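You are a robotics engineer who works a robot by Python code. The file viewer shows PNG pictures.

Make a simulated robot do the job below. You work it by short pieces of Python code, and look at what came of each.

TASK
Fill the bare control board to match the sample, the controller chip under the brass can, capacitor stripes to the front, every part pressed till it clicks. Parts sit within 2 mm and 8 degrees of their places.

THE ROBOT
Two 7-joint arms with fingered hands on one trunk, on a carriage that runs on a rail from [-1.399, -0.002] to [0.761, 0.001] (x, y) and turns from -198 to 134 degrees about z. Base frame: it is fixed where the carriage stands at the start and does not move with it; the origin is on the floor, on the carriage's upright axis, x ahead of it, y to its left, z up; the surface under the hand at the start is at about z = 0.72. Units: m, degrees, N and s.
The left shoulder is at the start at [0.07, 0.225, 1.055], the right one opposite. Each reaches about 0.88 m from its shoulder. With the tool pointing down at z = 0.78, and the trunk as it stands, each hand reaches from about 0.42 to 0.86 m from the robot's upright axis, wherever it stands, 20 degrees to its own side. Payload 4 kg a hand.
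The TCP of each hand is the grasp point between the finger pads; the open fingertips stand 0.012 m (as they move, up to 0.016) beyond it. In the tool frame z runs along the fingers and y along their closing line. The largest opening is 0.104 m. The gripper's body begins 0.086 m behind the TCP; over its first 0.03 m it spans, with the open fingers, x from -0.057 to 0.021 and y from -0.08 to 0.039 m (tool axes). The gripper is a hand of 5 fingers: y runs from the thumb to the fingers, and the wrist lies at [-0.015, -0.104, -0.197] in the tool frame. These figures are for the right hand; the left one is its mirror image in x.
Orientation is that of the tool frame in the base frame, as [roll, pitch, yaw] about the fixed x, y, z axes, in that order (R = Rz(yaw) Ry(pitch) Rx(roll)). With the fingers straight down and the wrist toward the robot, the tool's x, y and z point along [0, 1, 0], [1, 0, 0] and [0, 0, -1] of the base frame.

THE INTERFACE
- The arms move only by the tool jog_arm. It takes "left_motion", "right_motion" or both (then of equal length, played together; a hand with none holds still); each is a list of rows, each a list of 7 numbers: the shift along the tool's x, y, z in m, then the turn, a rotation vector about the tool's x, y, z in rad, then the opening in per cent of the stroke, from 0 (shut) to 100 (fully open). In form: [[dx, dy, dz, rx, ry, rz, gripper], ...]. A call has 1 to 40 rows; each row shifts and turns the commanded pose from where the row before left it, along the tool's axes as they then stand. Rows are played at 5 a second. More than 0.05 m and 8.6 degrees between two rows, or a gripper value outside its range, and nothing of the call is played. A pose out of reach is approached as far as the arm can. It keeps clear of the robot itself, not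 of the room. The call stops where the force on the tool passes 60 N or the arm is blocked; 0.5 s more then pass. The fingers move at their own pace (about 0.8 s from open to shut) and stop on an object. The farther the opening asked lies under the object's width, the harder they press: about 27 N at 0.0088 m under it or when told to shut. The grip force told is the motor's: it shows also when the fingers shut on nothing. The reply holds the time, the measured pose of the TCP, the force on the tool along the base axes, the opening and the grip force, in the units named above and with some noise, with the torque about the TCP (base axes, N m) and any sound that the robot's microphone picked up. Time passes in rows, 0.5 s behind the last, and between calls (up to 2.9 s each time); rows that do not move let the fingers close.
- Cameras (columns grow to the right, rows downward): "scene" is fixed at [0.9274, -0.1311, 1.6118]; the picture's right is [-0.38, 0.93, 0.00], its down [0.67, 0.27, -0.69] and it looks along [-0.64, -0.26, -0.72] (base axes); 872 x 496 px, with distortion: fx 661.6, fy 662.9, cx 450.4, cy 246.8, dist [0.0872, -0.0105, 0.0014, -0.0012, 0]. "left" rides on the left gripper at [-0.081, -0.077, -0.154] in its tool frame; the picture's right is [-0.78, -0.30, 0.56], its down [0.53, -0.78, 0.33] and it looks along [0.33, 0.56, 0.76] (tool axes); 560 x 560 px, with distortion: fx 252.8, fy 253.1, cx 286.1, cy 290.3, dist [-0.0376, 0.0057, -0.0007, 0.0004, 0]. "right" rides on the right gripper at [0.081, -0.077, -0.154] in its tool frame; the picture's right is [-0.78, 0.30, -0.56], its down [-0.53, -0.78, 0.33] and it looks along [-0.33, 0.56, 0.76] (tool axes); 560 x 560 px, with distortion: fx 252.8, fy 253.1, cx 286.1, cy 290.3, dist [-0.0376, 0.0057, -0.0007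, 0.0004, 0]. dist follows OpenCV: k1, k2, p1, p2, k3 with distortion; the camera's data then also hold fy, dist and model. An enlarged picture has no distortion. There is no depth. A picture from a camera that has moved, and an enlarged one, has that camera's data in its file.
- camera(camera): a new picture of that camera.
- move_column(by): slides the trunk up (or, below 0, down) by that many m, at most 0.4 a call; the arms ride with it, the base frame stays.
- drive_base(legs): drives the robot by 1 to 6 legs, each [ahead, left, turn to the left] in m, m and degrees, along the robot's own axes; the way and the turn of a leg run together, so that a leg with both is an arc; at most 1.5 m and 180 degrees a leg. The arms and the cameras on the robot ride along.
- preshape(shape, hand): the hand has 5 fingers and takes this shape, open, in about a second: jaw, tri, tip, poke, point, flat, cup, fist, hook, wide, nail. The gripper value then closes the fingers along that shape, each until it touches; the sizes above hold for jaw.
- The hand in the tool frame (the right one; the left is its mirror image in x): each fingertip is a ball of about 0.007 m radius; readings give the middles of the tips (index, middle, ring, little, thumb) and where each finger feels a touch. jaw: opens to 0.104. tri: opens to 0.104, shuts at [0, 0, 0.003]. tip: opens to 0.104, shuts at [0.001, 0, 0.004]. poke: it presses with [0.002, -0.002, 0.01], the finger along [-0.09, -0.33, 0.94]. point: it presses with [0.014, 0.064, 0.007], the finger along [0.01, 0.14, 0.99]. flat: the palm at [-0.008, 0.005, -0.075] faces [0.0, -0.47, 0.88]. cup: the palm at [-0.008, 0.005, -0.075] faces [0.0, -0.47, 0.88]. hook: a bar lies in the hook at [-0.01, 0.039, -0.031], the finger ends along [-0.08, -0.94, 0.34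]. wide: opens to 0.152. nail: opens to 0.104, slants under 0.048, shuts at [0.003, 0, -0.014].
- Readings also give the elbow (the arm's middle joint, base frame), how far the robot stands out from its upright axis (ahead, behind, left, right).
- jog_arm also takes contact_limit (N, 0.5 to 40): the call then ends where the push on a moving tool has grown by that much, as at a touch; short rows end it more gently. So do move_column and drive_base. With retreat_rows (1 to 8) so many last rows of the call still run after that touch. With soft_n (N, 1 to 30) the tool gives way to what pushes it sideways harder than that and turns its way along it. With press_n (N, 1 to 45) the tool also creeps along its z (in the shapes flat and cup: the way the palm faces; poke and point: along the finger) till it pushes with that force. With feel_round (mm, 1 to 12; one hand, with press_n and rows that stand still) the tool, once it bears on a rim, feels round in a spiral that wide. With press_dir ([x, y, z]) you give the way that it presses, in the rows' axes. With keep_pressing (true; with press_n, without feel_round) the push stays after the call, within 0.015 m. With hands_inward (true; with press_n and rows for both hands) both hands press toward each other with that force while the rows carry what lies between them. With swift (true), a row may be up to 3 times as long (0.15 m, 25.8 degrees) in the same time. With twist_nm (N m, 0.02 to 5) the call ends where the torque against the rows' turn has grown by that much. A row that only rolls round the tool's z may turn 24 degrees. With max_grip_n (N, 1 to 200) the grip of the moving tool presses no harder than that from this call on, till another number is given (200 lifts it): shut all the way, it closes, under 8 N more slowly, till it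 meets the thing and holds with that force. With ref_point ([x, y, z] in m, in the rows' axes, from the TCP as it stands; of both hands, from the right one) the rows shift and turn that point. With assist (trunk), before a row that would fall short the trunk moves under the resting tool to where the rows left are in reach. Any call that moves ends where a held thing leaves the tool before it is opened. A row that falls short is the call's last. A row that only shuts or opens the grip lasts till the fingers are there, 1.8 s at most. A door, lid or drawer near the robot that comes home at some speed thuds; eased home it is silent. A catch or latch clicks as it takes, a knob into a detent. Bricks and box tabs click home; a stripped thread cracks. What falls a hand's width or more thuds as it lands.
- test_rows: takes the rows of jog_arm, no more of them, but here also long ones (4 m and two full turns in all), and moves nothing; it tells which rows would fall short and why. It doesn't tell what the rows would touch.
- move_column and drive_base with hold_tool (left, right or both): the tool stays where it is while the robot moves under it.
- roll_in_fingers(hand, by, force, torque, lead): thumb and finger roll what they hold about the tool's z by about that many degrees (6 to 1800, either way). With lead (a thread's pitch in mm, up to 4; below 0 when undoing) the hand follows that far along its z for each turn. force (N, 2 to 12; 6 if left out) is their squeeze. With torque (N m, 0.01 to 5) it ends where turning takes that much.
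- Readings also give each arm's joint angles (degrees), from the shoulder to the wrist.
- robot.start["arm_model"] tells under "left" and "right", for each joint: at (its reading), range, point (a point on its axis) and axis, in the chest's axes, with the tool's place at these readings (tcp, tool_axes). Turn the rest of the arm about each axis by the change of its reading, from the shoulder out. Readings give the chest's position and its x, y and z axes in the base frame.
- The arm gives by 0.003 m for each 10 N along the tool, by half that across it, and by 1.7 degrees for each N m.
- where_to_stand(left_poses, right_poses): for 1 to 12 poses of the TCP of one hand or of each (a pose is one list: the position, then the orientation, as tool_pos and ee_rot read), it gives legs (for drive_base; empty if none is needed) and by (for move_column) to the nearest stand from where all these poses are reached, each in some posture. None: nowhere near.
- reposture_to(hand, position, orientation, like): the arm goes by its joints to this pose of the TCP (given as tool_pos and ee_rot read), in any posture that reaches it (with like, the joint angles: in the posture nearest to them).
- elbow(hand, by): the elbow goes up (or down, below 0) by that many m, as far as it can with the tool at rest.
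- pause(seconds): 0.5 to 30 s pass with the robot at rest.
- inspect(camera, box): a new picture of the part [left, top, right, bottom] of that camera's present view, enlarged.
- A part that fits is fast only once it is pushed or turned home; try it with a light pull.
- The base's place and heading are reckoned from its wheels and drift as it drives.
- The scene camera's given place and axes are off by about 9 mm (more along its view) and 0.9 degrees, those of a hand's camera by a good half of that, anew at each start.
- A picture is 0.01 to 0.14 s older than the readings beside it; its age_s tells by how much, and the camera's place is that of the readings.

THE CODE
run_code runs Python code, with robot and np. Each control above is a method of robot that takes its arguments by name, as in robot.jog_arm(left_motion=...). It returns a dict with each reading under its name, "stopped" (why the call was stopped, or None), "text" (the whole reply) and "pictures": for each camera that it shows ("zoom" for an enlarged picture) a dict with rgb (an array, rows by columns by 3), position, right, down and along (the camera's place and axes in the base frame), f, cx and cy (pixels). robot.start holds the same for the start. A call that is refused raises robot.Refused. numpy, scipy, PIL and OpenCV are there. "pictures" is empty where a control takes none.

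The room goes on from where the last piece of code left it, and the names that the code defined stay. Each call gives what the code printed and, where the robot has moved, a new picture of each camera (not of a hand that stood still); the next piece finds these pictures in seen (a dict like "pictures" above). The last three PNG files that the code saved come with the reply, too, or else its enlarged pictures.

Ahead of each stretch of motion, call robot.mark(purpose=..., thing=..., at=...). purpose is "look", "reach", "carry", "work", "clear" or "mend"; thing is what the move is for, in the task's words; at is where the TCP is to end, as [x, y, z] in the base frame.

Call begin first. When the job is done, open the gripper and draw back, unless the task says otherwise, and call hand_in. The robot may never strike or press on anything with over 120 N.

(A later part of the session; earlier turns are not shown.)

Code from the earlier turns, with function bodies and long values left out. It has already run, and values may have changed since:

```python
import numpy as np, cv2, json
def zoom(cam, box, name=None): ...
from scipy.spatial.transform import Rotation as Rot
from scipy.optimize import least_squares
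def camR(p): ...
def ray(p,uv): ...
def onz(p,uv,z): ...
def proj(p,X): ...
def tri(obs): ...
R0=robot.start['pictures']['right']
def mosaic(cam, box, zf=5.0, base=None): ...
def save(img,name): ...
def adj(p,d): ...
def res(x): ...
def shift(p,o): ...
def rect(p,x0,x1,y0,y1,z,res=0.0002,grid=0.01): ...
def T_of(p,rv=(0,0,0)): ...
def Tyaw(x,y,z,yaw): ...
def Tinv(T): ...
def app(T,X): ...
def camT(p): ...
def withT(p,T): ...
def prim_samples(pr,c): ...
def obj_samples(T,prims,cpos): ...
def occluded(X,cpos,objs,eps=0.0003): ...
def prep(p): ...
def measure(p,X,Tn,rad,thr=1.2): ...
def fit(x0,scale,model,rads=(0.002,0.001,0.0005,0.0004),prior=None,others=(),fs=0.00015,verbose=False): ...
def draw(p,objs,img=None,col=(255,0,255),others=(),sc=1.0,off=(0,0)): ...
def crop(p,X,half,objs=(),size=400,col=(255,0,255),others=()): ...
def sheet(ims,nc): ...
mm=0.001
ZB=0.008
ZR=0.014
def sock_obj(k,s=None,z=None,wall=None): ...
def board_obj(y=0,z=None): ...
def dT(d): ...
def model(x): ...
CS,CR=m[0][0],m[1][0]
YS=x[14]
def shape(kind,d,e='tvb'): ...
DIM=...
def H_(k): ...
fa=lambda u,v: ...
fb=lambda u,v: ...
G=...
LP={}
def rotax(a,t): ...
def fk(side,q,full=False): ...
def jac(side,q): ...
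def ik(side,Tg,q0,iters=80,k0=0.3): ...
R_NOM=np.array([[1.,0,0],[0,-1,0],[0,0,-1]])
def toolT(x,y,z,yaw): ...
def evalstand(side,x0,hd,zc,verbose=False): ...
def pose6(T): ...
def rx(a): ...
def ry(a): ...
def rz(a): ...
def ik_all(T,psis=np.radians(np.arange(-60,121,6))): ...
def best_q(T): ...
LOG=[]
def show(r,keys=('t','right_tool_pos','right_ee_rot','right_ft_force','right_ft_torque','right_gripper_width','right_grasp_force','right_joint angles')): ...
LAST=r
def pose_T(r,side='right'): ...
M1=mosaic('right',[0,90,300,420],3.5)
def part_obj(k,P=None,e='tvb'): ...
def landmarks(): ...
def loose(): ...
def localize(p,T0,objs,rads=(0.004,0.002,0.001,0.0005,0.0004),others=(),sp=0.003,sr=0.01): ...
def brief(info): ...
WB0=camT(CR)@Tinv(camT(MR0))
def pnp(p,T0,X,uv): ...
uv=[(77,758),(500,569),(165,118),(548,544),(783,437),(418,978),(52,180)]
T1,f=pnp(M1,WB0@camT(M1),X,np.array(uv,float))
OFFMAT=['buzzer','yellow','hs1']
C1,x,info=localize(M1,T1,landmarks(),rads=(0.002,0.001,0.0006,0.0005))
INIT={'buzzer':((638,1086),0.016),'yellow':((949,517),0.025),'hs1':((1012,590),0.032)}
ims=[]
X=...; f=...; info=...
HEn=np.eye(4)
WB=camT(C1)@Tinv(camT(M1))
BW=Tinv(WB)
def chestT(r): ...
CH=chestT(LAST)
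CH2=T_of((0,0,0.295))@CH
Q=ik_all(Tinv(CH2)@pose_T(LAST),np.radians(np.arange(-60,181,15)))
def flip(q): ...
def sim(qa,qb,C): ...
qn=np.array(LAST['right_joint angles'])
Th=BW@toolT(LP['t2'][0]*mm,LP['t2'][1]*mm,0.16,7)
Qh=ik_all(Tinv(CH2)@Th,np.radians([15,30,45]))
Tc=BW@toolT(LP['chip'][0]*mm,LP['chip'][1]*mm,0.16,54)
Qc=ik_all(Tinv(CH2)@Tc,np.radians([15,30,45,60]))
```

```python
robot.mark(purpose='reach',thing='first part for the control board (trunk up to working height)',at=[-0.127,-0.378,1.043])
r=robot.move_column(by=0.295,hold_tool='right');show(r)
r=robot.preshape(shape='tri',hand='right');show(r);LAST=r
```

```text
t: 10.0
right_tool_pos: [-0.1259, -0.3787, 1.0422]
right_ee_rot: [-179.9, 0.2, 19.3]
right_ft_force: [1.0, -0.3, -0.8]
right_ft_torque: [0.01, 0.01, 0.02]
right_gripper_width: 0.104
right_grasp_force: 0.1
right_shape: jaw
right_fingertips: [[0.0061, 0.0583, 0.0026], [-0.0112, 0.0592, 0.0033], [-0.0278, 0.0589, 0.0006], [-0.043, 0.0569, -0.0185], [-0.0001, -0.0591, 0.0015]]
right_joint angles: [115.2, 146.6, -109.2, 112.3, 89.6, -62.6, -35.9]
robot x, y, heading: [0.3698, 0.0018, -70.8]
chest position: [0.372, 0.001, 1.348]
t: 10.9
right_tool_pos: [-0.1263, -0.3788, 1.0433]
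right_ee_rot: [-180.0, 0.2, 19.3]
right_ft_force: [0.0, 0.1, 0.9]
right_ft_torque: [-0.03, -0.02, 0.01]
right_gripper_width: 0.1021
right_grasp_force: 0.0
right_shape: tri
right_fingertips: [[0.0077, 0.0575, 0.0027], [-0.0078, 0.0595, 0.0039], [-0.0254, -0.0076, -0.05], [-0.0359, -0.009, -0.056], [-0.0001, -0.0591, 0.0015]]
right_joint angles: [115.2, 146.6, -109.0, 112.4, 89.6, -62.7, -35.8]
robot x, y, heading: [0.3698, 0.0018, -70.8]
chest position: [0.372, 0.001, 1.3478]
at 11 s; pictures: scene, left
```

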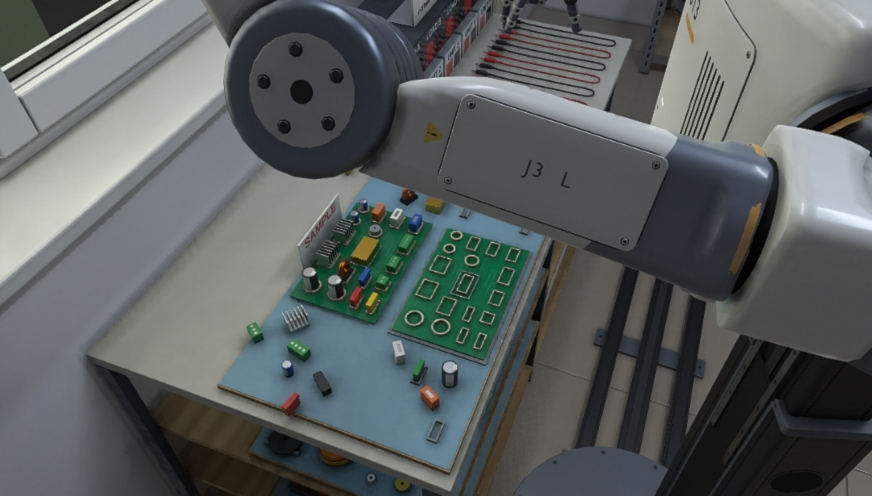

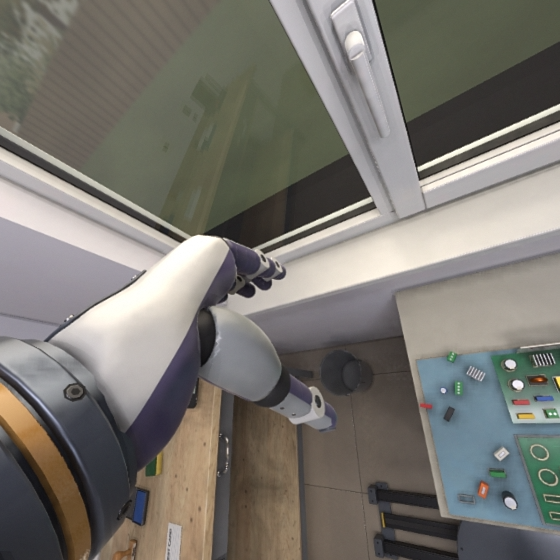

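```python
M2=mosaic('right',[0,90,300,420],3.0)
C2,x,info=localize(M2,camT(C1),landmarks()+loose(),rads=(0.003,0.002,0.001,0.0006,0.0005));print(x,brief(info))
H2=mosaic('right',[215,215,455,475],3.5)
Hn=withT(H2,HEn)
im=H2['rgb'].copy()
def drawtips(p,tips,im,col=(255,255,0),r=0.007):
    for t in tips:
        t=np.array(t);uv=proj(p,t)[0];d=(t-p['position'])@p['along'];cv2.circle(im,tuple(np.round(uv).astype(int)),int(r/d*p['f']),col,1,cv2.LINE_AA);cv2.circle(im,tuple(np.round(uv).astype(int)),2,col,-1)
    return im
save(drawtips(Hn,LAST['right_fingertips'],im),'a.png')
z=zoom('scene',[470,0,615,82],'b.png')
print(Tinv(pose_T(LAST))@camT(M2))
```

```text
[-0.0003 -0.0004  0.     -0.0018 -0.     -0.0008] n=2006/2444 inl=1425 med=0.137 sd=[0.11 0.12 0.08 0.19 0.23 0.15]
[[-0.7768 -0.5356 -0.3311  0.0801]
 [ 0.2978 -0.7758  0.5563 -0.0771]
 [-0.5549  0.3335  0.7621 -0.1539]
 [ 0.      0.      0.      1.    ]]
at 11 s; pictures: a.png, b.png
```

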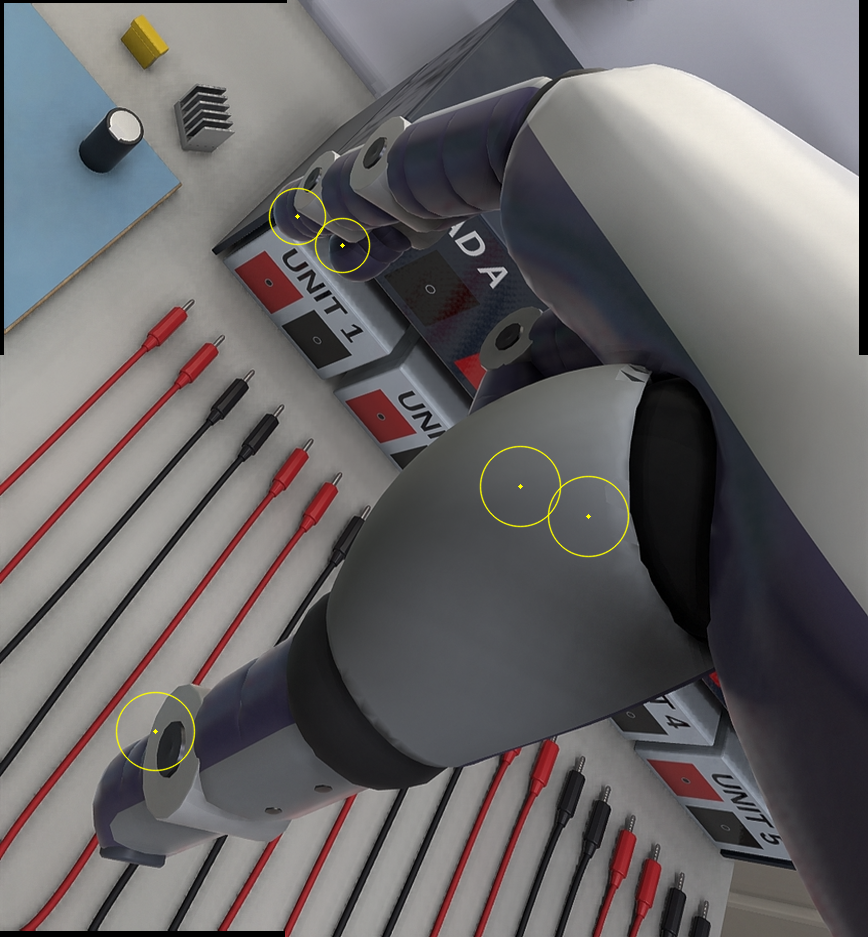

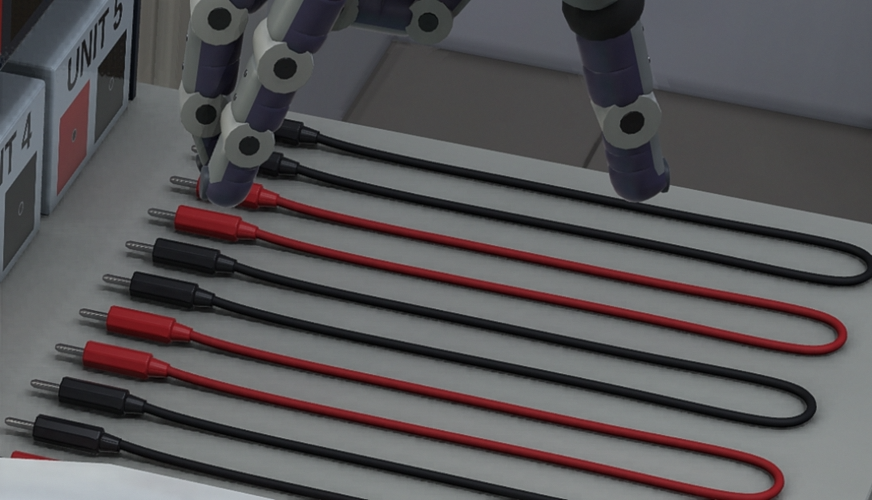

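```python
zs=withT(z,camT(CS));hw=withT(H2,camT(C2))
TW=camT(C2)@Tinv(HEn)
for n,a,b in (('index tip',(228,185),(297,215)),('thumb tip',(635,178),(135,825)),('thumb joint',(631,122),(171,748)),('index dip',(249,145),(313,178)),('index pip',(285,68),(376,152))):
    X,e=tri([(zs,np.array(a,float)),(hw,np.array(b,float))]);print(n,app(Tinv(TW),X),e)
im=drawtips(withT(z,Tinv(TW)@camT(CS)),LAST['right_fingertips'],z['rgb'].copy());save(im,'a.png')
r=robot.camera(camera='right');save(drawtips(withT(r['pictures']['right'],HEn),LAST['right_fingertips'],r['pictures']['right']['rgb'].copy()),'b.png')
```

```text
index tip [ 0.0131  0.0477 -0.0096] [array([0.9, 1.5]), array([ 1.9, -1. ])]
thumb tip [ 0.0027 -0.0713 -0.0091] [array([7.3, 2.2]), array([  8.7, -13.5])]
thumb joint [ 0.0145 -0.0639 -0.033 ] [array([0.9, 0.4]), array([ 1.4, -1.8])]
index dip [ 0.0208  0.0434 -0.0265] [array([0.1, 0.2]), array([ 0.2, -0.1])]
index pip [ 0.022   0.0352 -0.0505] [array([-0.1, -0.1]), array([-0.2,  0.1])]
at 11 s; pictures: a.png, b.png
```

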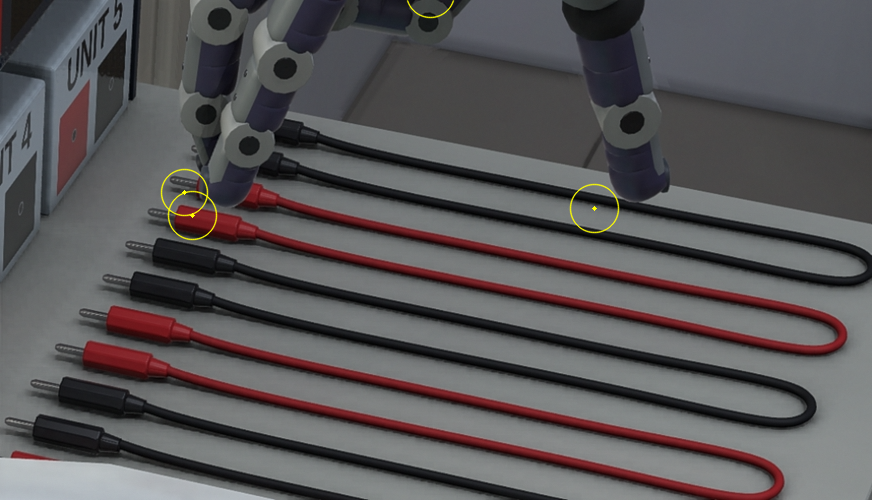

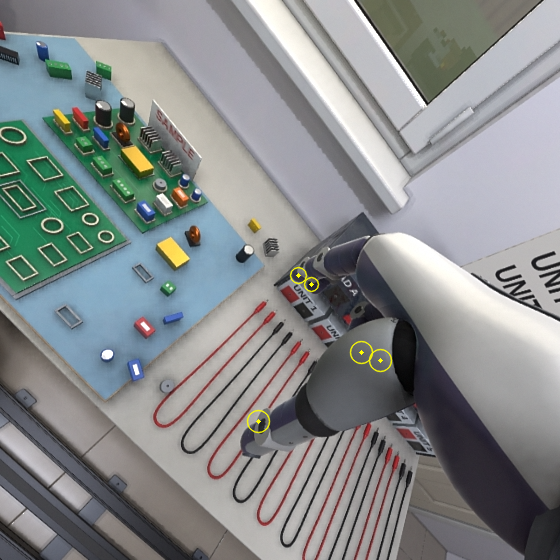

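```python
HEn[:3,:3]=Rot.from_matrix(np.array([Tinv(pose_T(robot.start))[:3,:3]@camT(R0)[:3,:3],Tinv(pose_T(LOG[-1]))[:3,:3]@camT(M2)[:3,:3],[[-0.7776,-0.534,-0.3319],[0.2958,-0.7765,0.5563],[-0.5548,0.3345,0.7618]]])).mean().as_matrix()
def tool_from_pic(p): return camT(p)@Tinv(HEn)
OBS=[dict(st=0,C=camT(CR),T=[pose_T(robot.start),tool_from_pic(R0)]),
     dict(st=1,C=camT(C1),T=[tool_from_pic(M1),T_of([-0.1273,-0.3779,1.0431])@T_of((0,0,0),Rot.from_euler('xyz',[-180,0.2,19.3],degrees=True).as_rotvec())]),
     dict(st=1,C=camT(C2),T=[tool_from_pic(M2),pose_T(LOG[-1]),pose_T(LOG[-2])])]
TIPOBS=[]  # (tip in camera frame, tip reading, sigma)
for a,b,t,sg in (((228,185),(297,215),LAST['right_fingertips'][0],0.0012),((635,178),(135,825),LAST['right_fingertips'][4],0.002)):
    X,e=tri([(zs,np.array(a,float)),(hw,np.array(b,float))]);TIPOBS.append((app(Tinv(camT(C2)),X),np.array(t),sg))
def derr(A,B):
    return np.r_[A[:3,3]-B[:3,3],Rot.from_matrix(A[:3,:3]@B[:3,:3].T).as_rotvec()]
def calib(verbose=True):
    global HE,BW,WB,XC
    def un(x): return HEn@dT(x[:6]),[Tyaw(x[6],x[7],x[8],np.degrees(x[9])),T_of(x[10:13],[x[14],x[15],x[13]])]
    def res(x):
        he,bw=un(x);r=[x[:2]/0.005,[x[2]/0.015],x[3:6]/0.01,[(x[12]-0.732)/0.002,(x[12]-x[8])/0.0007],x[14:16]/0.0007]
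        for o in OBS:
            P=bw[o['st']]@o['C']@Tinv(he)
            for T in o['T']: r.append(derr(P,T)/np.array([0.0007]*3+[0.0017]*3))
        for c,t,sg in TIPOBS: r.append((app(he,c)-t)/sg)
        return np.concatenate(r)
    s=least_squares(res,np.r_[0,0,0.01,0,0,0,0.23,-0.38,0.732,0,0.23,-0.38,0.732,0,0,0],x_scale=1e-3,loss='soft_l1',f_scale=2)
    HE,bw=un(s.x);BW=bw[1];WB=Tinv(BW);XC=s.x;sd=np.sqrt(np.diag(np.linalg.inv(s.jac.T@s.jac)))
    if verbose: print('cam in tool',np.round(HE[:3,3]*1000,1),'rot deg',np.round(np.degrees(s.x[3:6]),2),'W in base',np.round(s.x[10:13]*1000,1),'yaw,tilt',np.round(np.degrees(s.x[13:16]),2),'sd',np.round(sd[[0,1,2,10,11,12]]*1000,1),'rms',np.sqrt(np.mean(s.fun**2)).round(2))
calib();print(XC[6:10])
for c,t,sg in TIPOBS:print(app(HE,c)-t)
Th=BW@toolT(LP['white'][0]*mm,LP['white'][1]*mm,0.15,37);Qh=ik_all(Tinv(chestT(LAST))@Th,np.radians([15,30,45,60]));print(np.round(Qh),pose6(Th))
print(sim(np.array(LAST['right_joint angles']),Qh[2,:7],chestT(LAST)))
```

```text
cam in tool [  75.9  -66.6 -142.2] rot deg [-0.01 -0.16  0.34] W in base [ 231.4 -381.1  733.1] yaw,tilt [-0.16  0.01  0.02] sd [1.1 1.4 1.  1.1 3.3 1. ] rms 0.61
[ 0.2335 -0.38    0.733  -0.0042]
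[ 0.0006  0.0005 -0.0002]
[-0.0016 -0.0019  0.0016]
[[-11.   8. -17. 119.   3. -69.   2.  15.]
 [ -6.  20. -27. 119.   5. -68.  17.  30.]
 [  1.  31. -38. 119.   6. -66.  31.  45.]
 [ 12.  40. -53. 119.   7. -65.  45.  60.]] [np.float64(0.39744216167670604), np.float64(-0.4287356053904846), np.float64(0.883049680423638), np.float64(-179.97982452109778), np.float64(0.009898328627978589), np.float64(36.844198442623124)]
[[-0.13 -0.38  1.04  0.    0.13 -0.09  0.02  1.23]
 [-0.16 -0.42  1.1   0.08 20.25 -0.14 -0.03  1.3 ]
 [-0.15 -0.49  1.12  0.14 34.95 -0.16 -0.11  1.36]
 [-0.08 -0.56  1.11  0.19 42.92 -0.15 -0.2   1.37]
 [ 0.02 -0.6   1.07  0.21 43.62 -0.13 -0.28  1.34]
 [ 0.14 -0.59  1.    0.19 37.71 -0.09 -0.32  1.27]
 [ 0.25 -0.55  0.94  0.14 26.96 -0.05 -0.33  1.19]
 [ 0.34 -0.49  0.91  0.07 13.62 -0.01 -0.29  1.11]
 [ 0.4  -0.43  0.88  0.    0.03  0.04 -0.21  1.05]]
at 11 s; pictures: none, as the robot has not moved
```

```python
Th=BW@toolT(LP['white'][0]*mm,LP['white'][1]*mm,0.14,37.2)
robot.mark(purpose='reach',thing='white relay',at=list(app(BW,[LP['white'][0]*mm,LP['white'][1]*mm,0.022])))
p6=[float(v) for v in pose6(Th)]
r=robot.reposture_to(hand='right',position=p6[:3],orientation=p6[3:],like=[1,31,-38,119,6,-66,31]);show(r);LAST=r;CMD=Th.copy()
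print(p6)
```

```text
t: 15.5
right_tool_pos: [0.3975, -0.43, 0.8739]
right_ee_rot: [-179.7, 0.0, 37.1]
right_ft_force: [-0.1, -0.3, 0.1]
right_ft_torque: [-0.01, 0.0, -0.03]
right_gripper_width: 0.1021
right_grasp_force: 0.1
right_shape: tri
right_fingertips: [[0.0077, 0.0575, 0.0027], [-0.0078, 0.0595, 0.0039], [-0.0259, -0.0071, -0.0544], [-0.0378, -0.0078, -0.062], [0.0003, -0.0595, 0.0016]]
right_joint angles: [0.2, 30.0, -37.9, 117.0, 5.9, -64.4, 30.2]
robot x, y, heading: [0.3698, 0.0018, -70.8]
chest position: [0.3723, 0.0009, 1.349]
[0.3974386676371916, -0.4287338233453626, 0.8730496811928379, -179.97979009240066, 0.009827842761461446, 37.04419843316582]
at 16 s; pictures: scene, right
```

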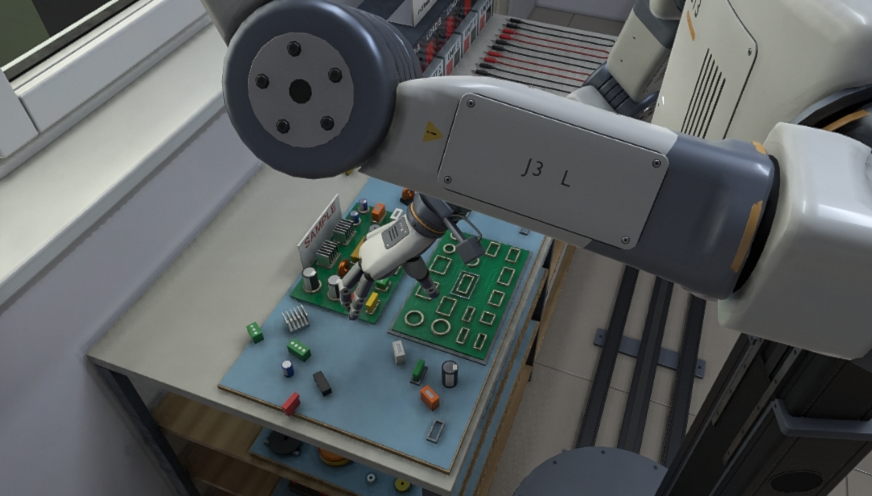

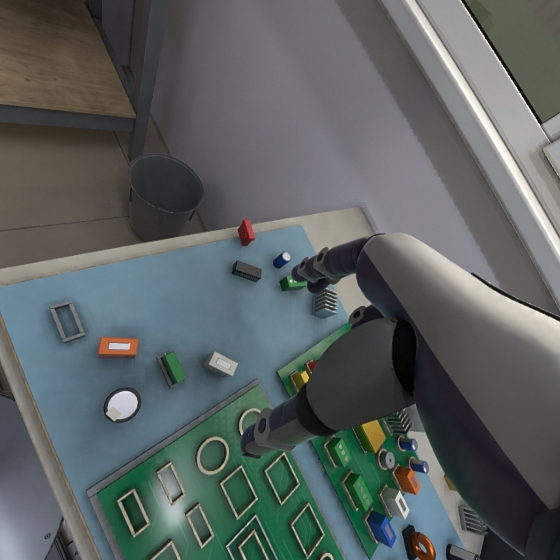

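```python
PALM=np.array([(365,232),(400,228),(560,300),(560,560),(520,560),(440,470),(405,415),(370,425),(330,438),(300,420),(296,385),(320,345),(352,310),(355,265)],float)
def addmask(p,tips=None):
    n=cv2.undistortPoints(PALM.reshape(-1,1,2),np.array([[252.8,0,286.1],[0,253.1,290.3],[0,0,1]]),np.array(R0['dist'])).reshape(-1,2)
    m=np.ones(p['rgb'].shape[:2],np.uint8)
    uv=n*p['f']+[p['cx'],p['cy']] if 'dist' not in p else PALM
    cv2.fillPoly(m,[np.round(uv).astype(np.int32)],0)
    if tips is not None:
        h=withT(p,HE)
        for i,base,rr in ((0,(0.012,0.03,-0.06),0.008),(1,(-0.008,0.03,-0.06),0.008),(4,(0,-0.05,-0.05),0.0085)):
            for s in np.linspace(0,1,12):
                X=np.array(tips[i])*(1-s)+s*np.array(base);u=proj(h,X)[0];d=(X-h['position'])@h['along']
                cv2.circle(m,tuple(np.round(u).astype(int)),int((rr+0.003*s)/d*p['f']),0,-1)
    p['mask']=m;return p
def pred_cam(r): return WB@pose_T(r)@HE
M3=addmask(mosaic('right',[60,210,430,560],2.6),LAST['right_fingertips'])
T0=WB@tool_from_pic(M3)@HE
C3,x,info=localize(M3,T0,landmarks()+loose(),rads=(0.006,0.004,0.002,0.001,0.0006,0.0004),sp=0.005);print(x,brief(info))
im=draw(C3,landmarks()+loose());im[M3['mask']==0]//=2;save(drawtips(withT(M3,HE),LAST['right_fingertips'],im),'a.png')
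z=zoom('scene',[320,245,465,327]);TW=camT(C3)@Tinv(HE)
save(drawtips(withT(z,Tinv(TW)@camT(CS)),LAST['right_fingertips'],z['rgb'].copy()),'b.png')
h=zoom('right',[240,235,380,375]);save(drawtips(withT(h,HE),LAST['right_fingertips'],h['rgb'].copy()),'c.png')
```

```text
[ 0.0007 -0.0008  0.0018  0.0021 -0.0016  0.0014] n=1265/2205 inl=1005 med=0.121 sd=[0.1  0.1  0.05 0.29 0.29 0.16]
at 16 s; pictures: a.png, b.png, c.png
```

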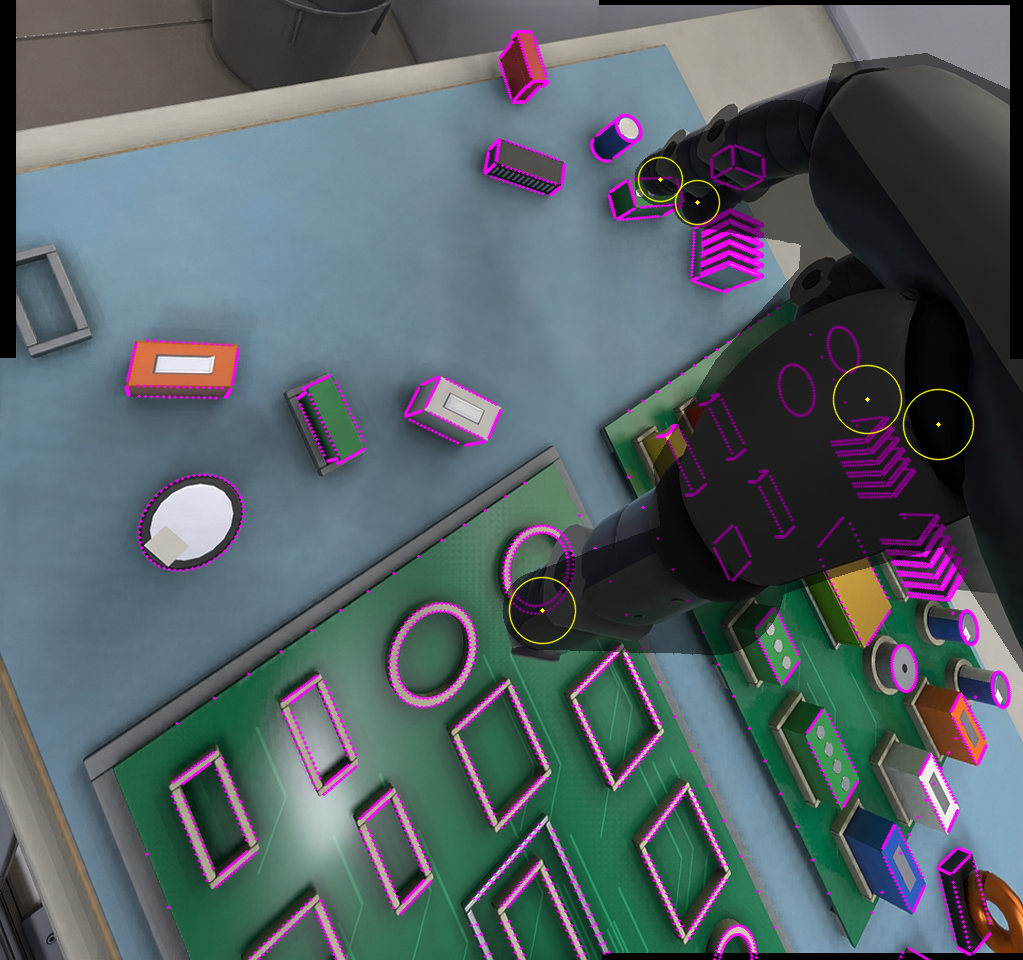

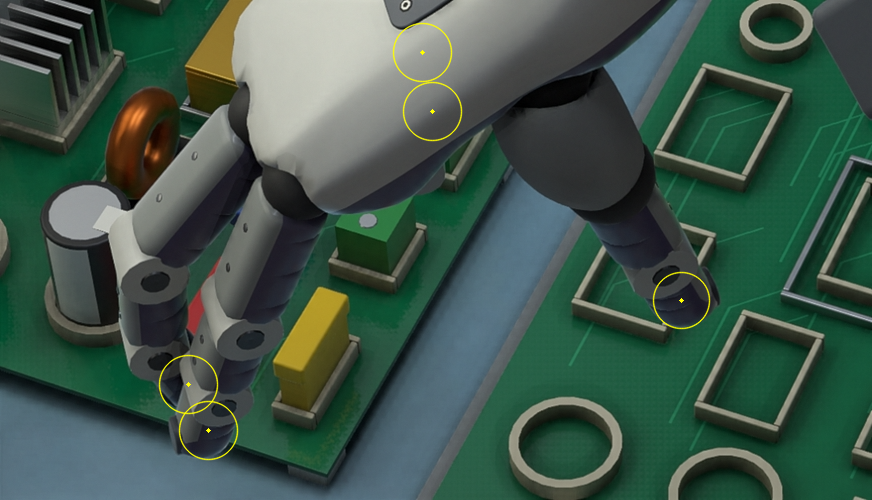

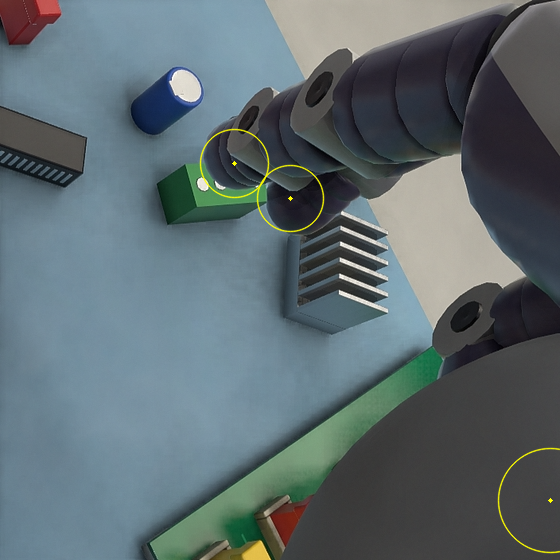

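```python
OBS.append(dict(st=1,C=camT(C3),T=[tool_from_pic(M3),pose_T(LAST)]));calib()
lib2=r'''
from scipy.spatial.transform import Slerp
def smooth(u): u=np.clip(u,0,1);return u*u*(3-2*u)
def gval(w): return float(np.clip(w/0.104*100,0,100))
def rows_of(T0,Ts,gs):
    rows=[];P=T0
    for T,g in zip(Ts,gs):
        D=Tinv(P)@T;rows.append([float(v) for v in np.r_[D[:3,3],Rot.from_matrix(D[:3,:3]).as_rotvec(),g]]);P=T
    return rows
def curve(A,B,up=0,down=0,hA=0,hB=0,n=400):
    """base-frame polyline: straight lift, bezier arch, straight descent"""
    z=BW[:3,2];a=A+up*z;b=B+down*z;s=np.linspace(0,1,n)[:,None]
    P=(1-s)**3*a+3*s*(1-s)**2*(a+hA*z)+3*s*s*(1-s)*(b+hB*z)+s**3*b
    return np.vstack([np.linspace(A,a,30)[:-1],P,np.linspace(b,B,30)[1:]])
def plan(TA,TB,gA,gB,up=0,down=0,hA=0,hB=0,vmax=0.042,acc=0.014,rot=(0.1,0.9),grip=(0.1,0.8),nmin=2):
    P=curve(TA[:3,3],TB[:3,3],up,down,hA,hB);L=np.r_[0,np.cumsum(np.linalg.norm(np.diff(P,axis=0),axis=1)+1e-12)];tot=L[-1]
    rv=Rot.from_matrix(TB[:3,:3]@TA[:3,:3].T).as_rotvec()
    for n in range(nmin,41):
        i=np.arange(n);v=np.minimum(np.minimum((i+0.7)*acc,(n-i-0.5)*acc*0.8),vmax)
        if v.sum()<tot:continue
        u=np.cumsum(v)/v.sum();w=0.5*smooth((u-rot[0])/(rot[1]-rot[0]))+0.5*np.clip((u-rot[0])/(rot[1]-rot[0]),0,1)
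        if np.degrees(np.linalg.norm(rv))*np.diff(np.r_[0,w]).max()<=8.2:break
    Ts=[]
    for a,b in zip(u,w):
        T=np.eye(4);T[:3,3]=[np.interp(a*tot,L,P[:,j]) for j in range(3)];T[:3,:3]=Rot.from_rotvec(rv*b).as_matrix()@TA[:3,:3];Ts.append(T)
    gs=[gA+(gB-gA)*smooth((a-grip[0])/(grip[1]-grip[0])) for a in u]
    return Ts,gs
def jog(Ts,gs,quiet=False,**kw):
    global CMD,LAST,GRIP
    r=robot.jog_arm(right_motion=rows_of(CMD,Ts,gs),**kw);LAST=r;CMD=Ts[-1].copy();GRIP=gs[-1]
    LOG.append({k:v for k,v in r.items() if k!='pictures'})
    if not quiet:
        print('\n'.join(l for l in r['text'].split('\n') if not l.startswith(('left_','stands out','chest ','trunk travel','right_elbow','robot x','right_shape'))))
        e=derr(pose_T(r),CMD);print('meas-cmd mm',np.round(e[:3]*1000,1),'deg',np.round(np.degrees(e[3:]),2),'stopped:',r['stopped'])
    return r
def pW(T):
    """tool pose in W -> x,y,z mm, tilt x, tilt y, yaw"""
    R=T[:3,:3]@R_NOM.T;return np.round(np.r_[T[:3,3]*1000,Rot.from_matrix(R).as_euler('xyz',degrees=True)],2)
def oW(T): return np.round(np.r_[T[:3,3]*1000,Rot.from_matrix(T[:3,:3]).as_euler('xyz',degrees=True)],2)
'''
open('lib2.py','w').write(lib2);exec(lib2)
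GRIP=100
k='white';Tg=BW@toolT(LP[k][0]*mm,LP[k][1]*mm,0.048,LP[k][3])
Ts,gs=plan(CMD,Tg,100,gval(0.028),grip=(-0.1,0.8),acc=0.011)
print(len(Ts),np.round(gs))
r=jog(Ts,gs)
```

```text
cam in tool [  75.4  -66.6 -142.1] rot deg [ 0.09 -0.2   0.25] W in base [ 231.3 -380.6  733.4] yaw,tilt [-0.01  0.01  0.  ] sd [1.  1.  1.  1.1 1.  1. ] rms 0.73
6 [92. 72. 37. 27. 27. 27.]
t: 17.2
right_tool_pos: [0.3973, -0.4275, 0.7811]
right_ee_rot: [-179.7, 0.0, 37.1]
right_ft_force: [-0.4, 0.2, 1.2]
right_ft_torque: [-0.01, -0.02, -0.03]
right_gripper_width: 0.029
right_grasp_force: 0.0
right_fingertips: [[0.0096, 0.0188, 0.0029], [-0.0082, 0.0198, 0.0023], [-0.0257, -0.0075, -0.0567], [-0.0359, -0.0083, -0.0621], [-0.0003, -0.0197, 0.0026]]
right_joint angles: [-1.9, 26.2, -39.6, 101.0, 0.9, -49.3, 30.4]
right joints allow a turn about the tool's z of: [60.0, -230.0]
meas-cmd mm [-0.1  0.3 -0.3] deg [ 0.23  0.18 -0.06] stopped: None
at 17 s; pictures: scene, right
```

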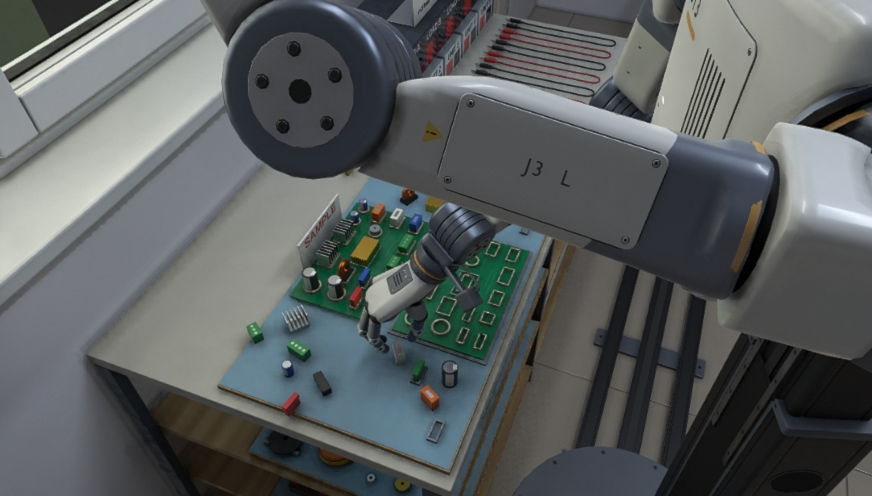

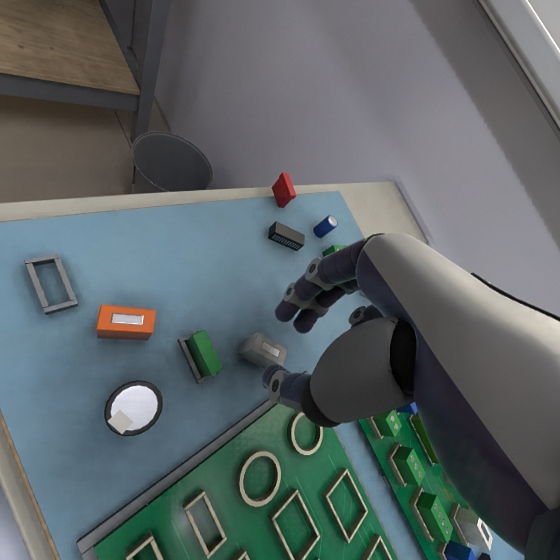

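```python
M4=addmask(mosaic('right',[80,200,440,560],2.2),LAST['right_fingertips'])
C4,x,info=localize(M4,WB@tool_from_pic(M4)@HE,landmarks()+loose(),rads=(0.003,0.002,0.001,0.0006,0.0004),sp=0.003);print(x,brief(info))
TW=camT(C4)@Tinv(HE);print('tool in W',pW(TW),'cmd',pW(WB@CMD))
z=zoom('scene',[325,290,470,372]);zt=withT(z,Tinv(TW)@camT(CS))
save(drawtips(zt,LAST['right_fingertips'],z['rgb'].copy()),'a.png')
h=zoom('right',[225,245,395,415]);ht=withT(h,HE);save(drawtips(ht,LAST['right_fingertips'],draw(withT(h,camT(C4)),[part_obj('white')])),'b.png')
```

```text
[-0.0006  0.0005  0.0009 -0.0017 -0.0026 -0.0025] n=577/1767 inl=471 med=0.112 sd=[0.13 0.1  0.06 0.4  0.53 0.26]
tool in W [166.16 -47.63  47.12   0.36   0.21  37.16] cmd [166.1  -47.12  48.     0.     0.    37.18]
at 17 s; pictures: a.png, b.png
```

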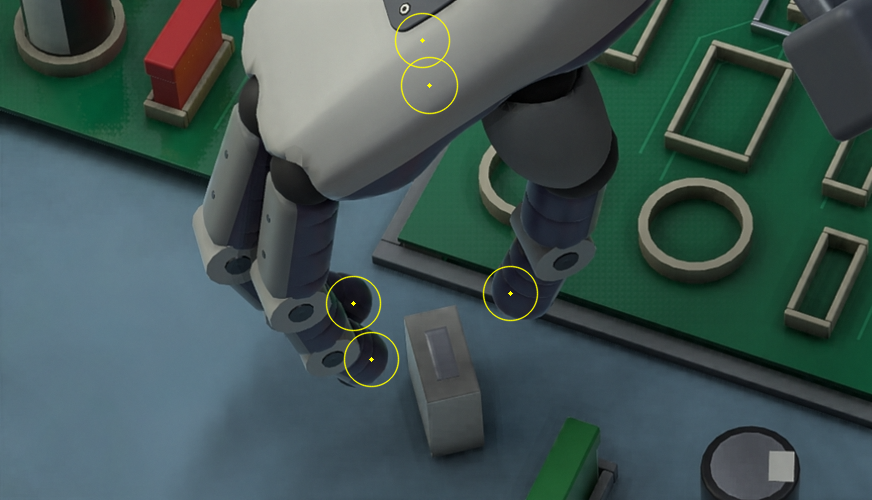

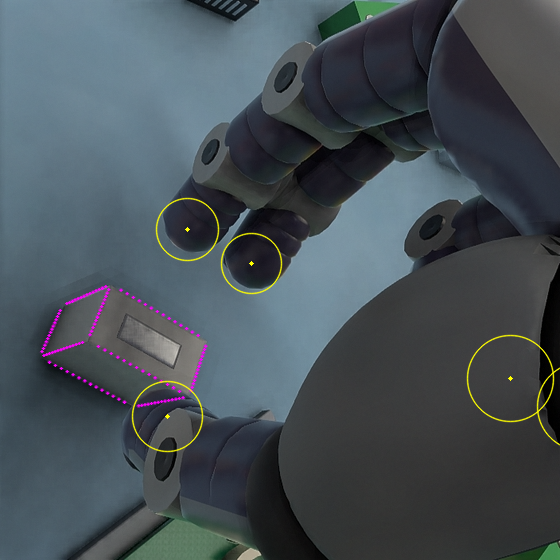

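```python
for n,a,b in (('index tip',(364,361),(191,228)),('middle tip',(348,298),(254,262)),('thumb tip',(520,296),(160,425)),('thumb joint',(565,261),(165,458)),('index dip',(332,359),(210,151)),('index pip',(301,313),(286,76))):
    X,e=tri([(zt,np.array(a,float)),(ht,np.array(b,float))]);print(n,np.round(X*1000,1),e)
print(np.array(LAST['right_fingertips'])*1000)
# side view constraints: points on plane x=const in tool frame
def onplane(p,uv,ax,val):
    v=ray(p,uv);o=np.array(p['position']);return o+v*((val-o[ax])/v[:,ax])[:,None]
print('index mcp ball',onplane(zt,(297,178),0,0.010)*1000,'middle pip hub',onplane(zt,(237,265),0,-0.002)*1000,'thumb mcp',onplane(zt,(565,165),0,0.0)*1000)
big=cv2.resize(z['rgb'][120:420,180:640],None,fx=2.5,fy=2.5,interpolation=cv2.INTER_CUBIC);save(np.clip(big*1.6,0,255).astype(np.uint8),'a.png')
```

```text
index tip [ 8.  20.6  4.9] [array([-0.5, -0.9]), array([-1.2, -0. ])]
middle tip [-9.2 20.6  2.1] [array([0.7, 1.8]), array([2.1, 0.3])]
thumb tip [  0.7 -21.9   2.9] [array([-0.5, -0.8]), array([-1.2,  0. ])]
thumb joint [  8.6 -32.8 -18.5] [array([0.1, 0.2]), array([ 0.4, -0. ])]
index dip [ 17.1  29.2 -11.6] [array([0.3, 0.6]), array([0.8, 0. ])]
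index pip [ 19.   35.4 -36.7] [array([0. , 0.1]), array([0.2, 0. ])]
[[  9.6  18.8   2.9]
 [ -8.2  19.8   2.3]
 [-25.7  -7.5 -56.7]
 [-35.9  -8.3 -62.1]
 [ -0.3 -19.7   2.6]]
index mcp ball [[ 10.      31.1653 -78.1575]] middle pip hub [[ -2.      47.6569 -32.991 ]] thumb mcp [[  0.     -35.8428 -46.4788]]
at 17 s; pictures: a.png
```

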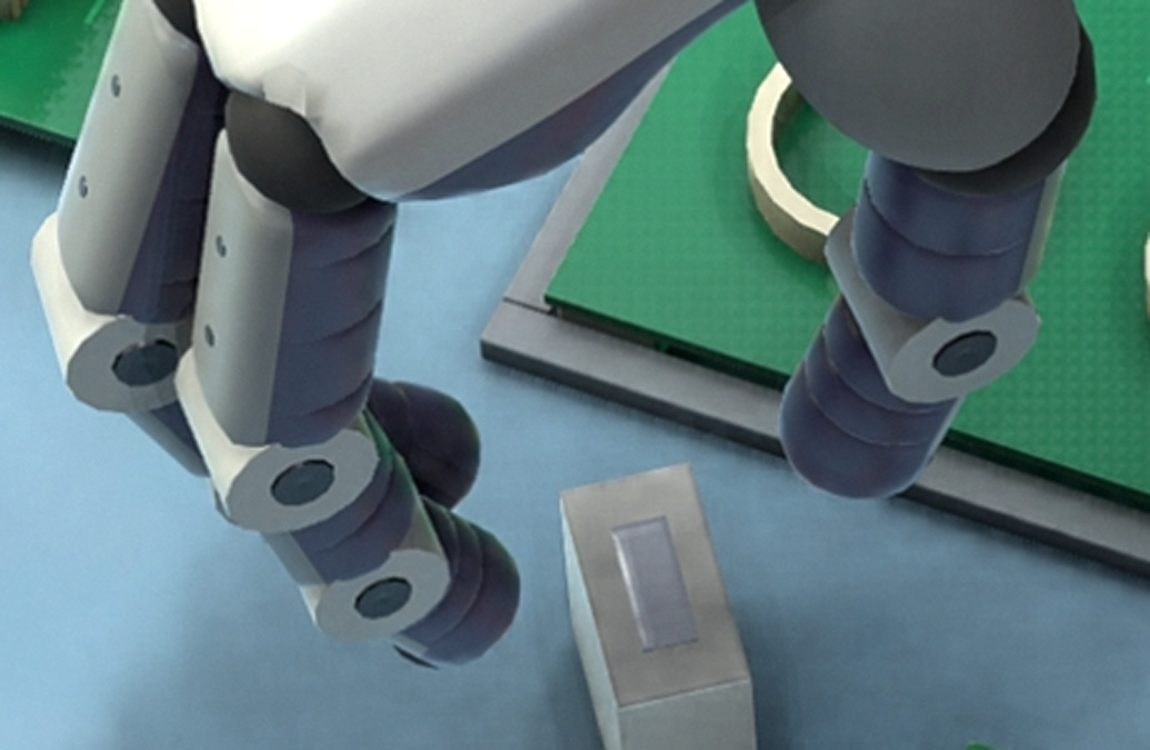

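```python
OBS.append(dict(st=1,C=camT(C4),T=[tool_from_pic(M4),pose_T(LAST)]))
TIPOBS+= [(app(Tinv(HE),np.array([-0.0006,-0.00025,0.0033])),np.array([0.0003,0,0.0028]),0.0007)]
calib();TW=camT(C4)@Tinv(HE);CMD=BW@TW;print(pW(TW))
k='white';Tg=BW@toolT(LP[k][0]*mm,LP[k][1]*mm,0.0220,LP[k][3])
Ts,gs=plan(CMD,Tg,GRIP,gval(0.022),acc=0.007,rot=(0,0.6),grip=(0.3,1.0))
print(len(Ts))
r=jog(Ts+[Tg],gs+[0],max_grip_n=15)
```

```text
cam in tool [  76.   -66.4 -142.4] rot deg [ 0.1  -0.22  0.21] W in base [ 232.  -380.4  733.9] yaw,tilt [ 0.01  0.01 -0.02] sd [0.6 0.6 0.6 0.7 0.6 0.6] rms 0.79
[165.55 -47.83  46.81   0.34   0.21  37.12]
4
t: 19.5
right_tool_pos: [0.3983, -0.4277, 0.7578]
right_ee_rot: [179.6, -0.3, 37.1]
right_ft_force: [-0.3, 0.1, -0.2]
right_ft_torque: [-0.01, 0.01, 0.0]
right_gripper_width: 0.0108
right_grasp_force: 15.1
right_fingertips: [[0.0082, 0.013, 0.0041], [-0.0096, 0.0125, 0.0038], [-0.0252, -0.0078, -0.0576], [-0.0356, -0.0083, -0.0653], [0.0012, -0.0103, 0.0016]]
right_touch: [[0.0082, 0.0084, 0.0025], [-0.0088, 0.0066, 0.0036], -, -, [-0.0002, -0.0068, 0.0028]]
right_joint angles: [-2.3, 24.8, -39.7, 96.1, -0.6, -44.4, 30.8]
right joints allow a turn about the tool's z of: [60.0, -220.0]
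meas-cmd mm [ 0.2 -0.2  1.8] deg [-0.15 -0.46 -0.09] stopped: None
at 19 s; pictures: scene, right
```

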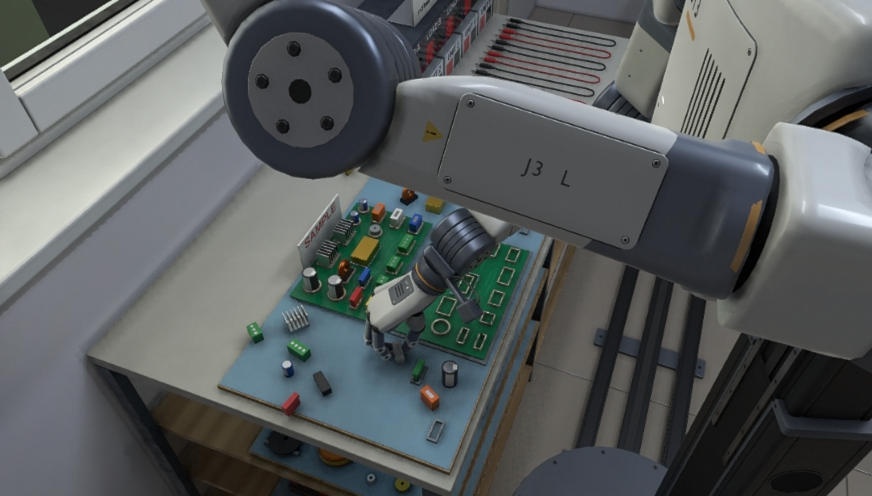

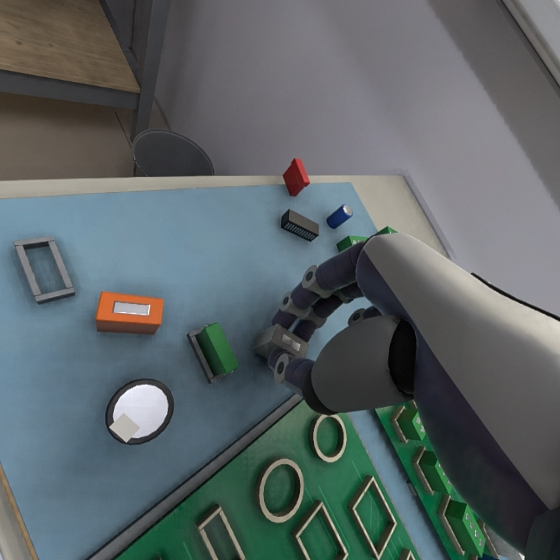

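```python
def bright(im,g=0.6): return (255*(im/255.)**g).astype(np.uint8)
HELD='white'
M5=addmask(mosaic('right',[80,200,440,560],2.2),LAST['right_fingertips'])
C5,x,info=localize(M5,WB@tool_from_pic(M5)@HE,landmarks()+loose(),rads=(0.003,0.002,0.001,0.0006,0.0004),sp=0.003);print(x,brief(info))
TW=camT(C5)@Tinv(HE);print('tool in W',pW(TW),'cmd',pW(WB@CMD))
z=zoom('scene',[325,300,470,382]);zt=withT(z,Tinv(TW)@camT(CS));zw=withT(z,camT(CS))
h=zoom('right',[232,292,332,392]);ht=withT(h,HE);hw=withT(h,camT(C5))
T0=part_obj('white')[0];sh=shape('box',DIM['white'])
x,info=fit(np.zeros(6),[1e-3]*6,lambda x:[(c,[(T0@dT(x),sh)]) for c in (zw,hw)],rads=(0.0015,0.001,0.0005,0.0003),prior=lambda x:np.r_[x[:3]/0.002,x[3:]/0.05]);print(oW(T0@dT(x)),brief(info))
save(drawtips(zt,LAST['right_fingertips'],draw(zw,[(T0@dT(x),sh)],bright(z['rgb']))),'a.png')
save(drawtips(ht,LAST['right_fingertips'],draw(hw,[(T0@dT(x),sh)],bright(h['rgb']))),'b.png')
h2=zoom('right',[245,245,385,385]);save(bright(h2['rgb']),'c.png')
```

```text
[-0.0012  0.0003  0.0007  0.0008  0.0003 -0.0003] n=438/1431 inl=331 med=0.111 sd=[0.14 0.09 0.06 0.38 0.62 0.34]
tool in W [166.34 -47.48  22.85  -0.48  -0.1   37.09] cmd [166.1  -47.12  22.     0.     0.    37.18]
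[165.69 -47.61   0.88   2.71   1.4   34.64] n=99/108 inl=88 med=0.060 sd=[0.15 0.11 0.19 5.61 5.98 4.61]
at 19 s; pictures: a.png, b.png, c.png
```

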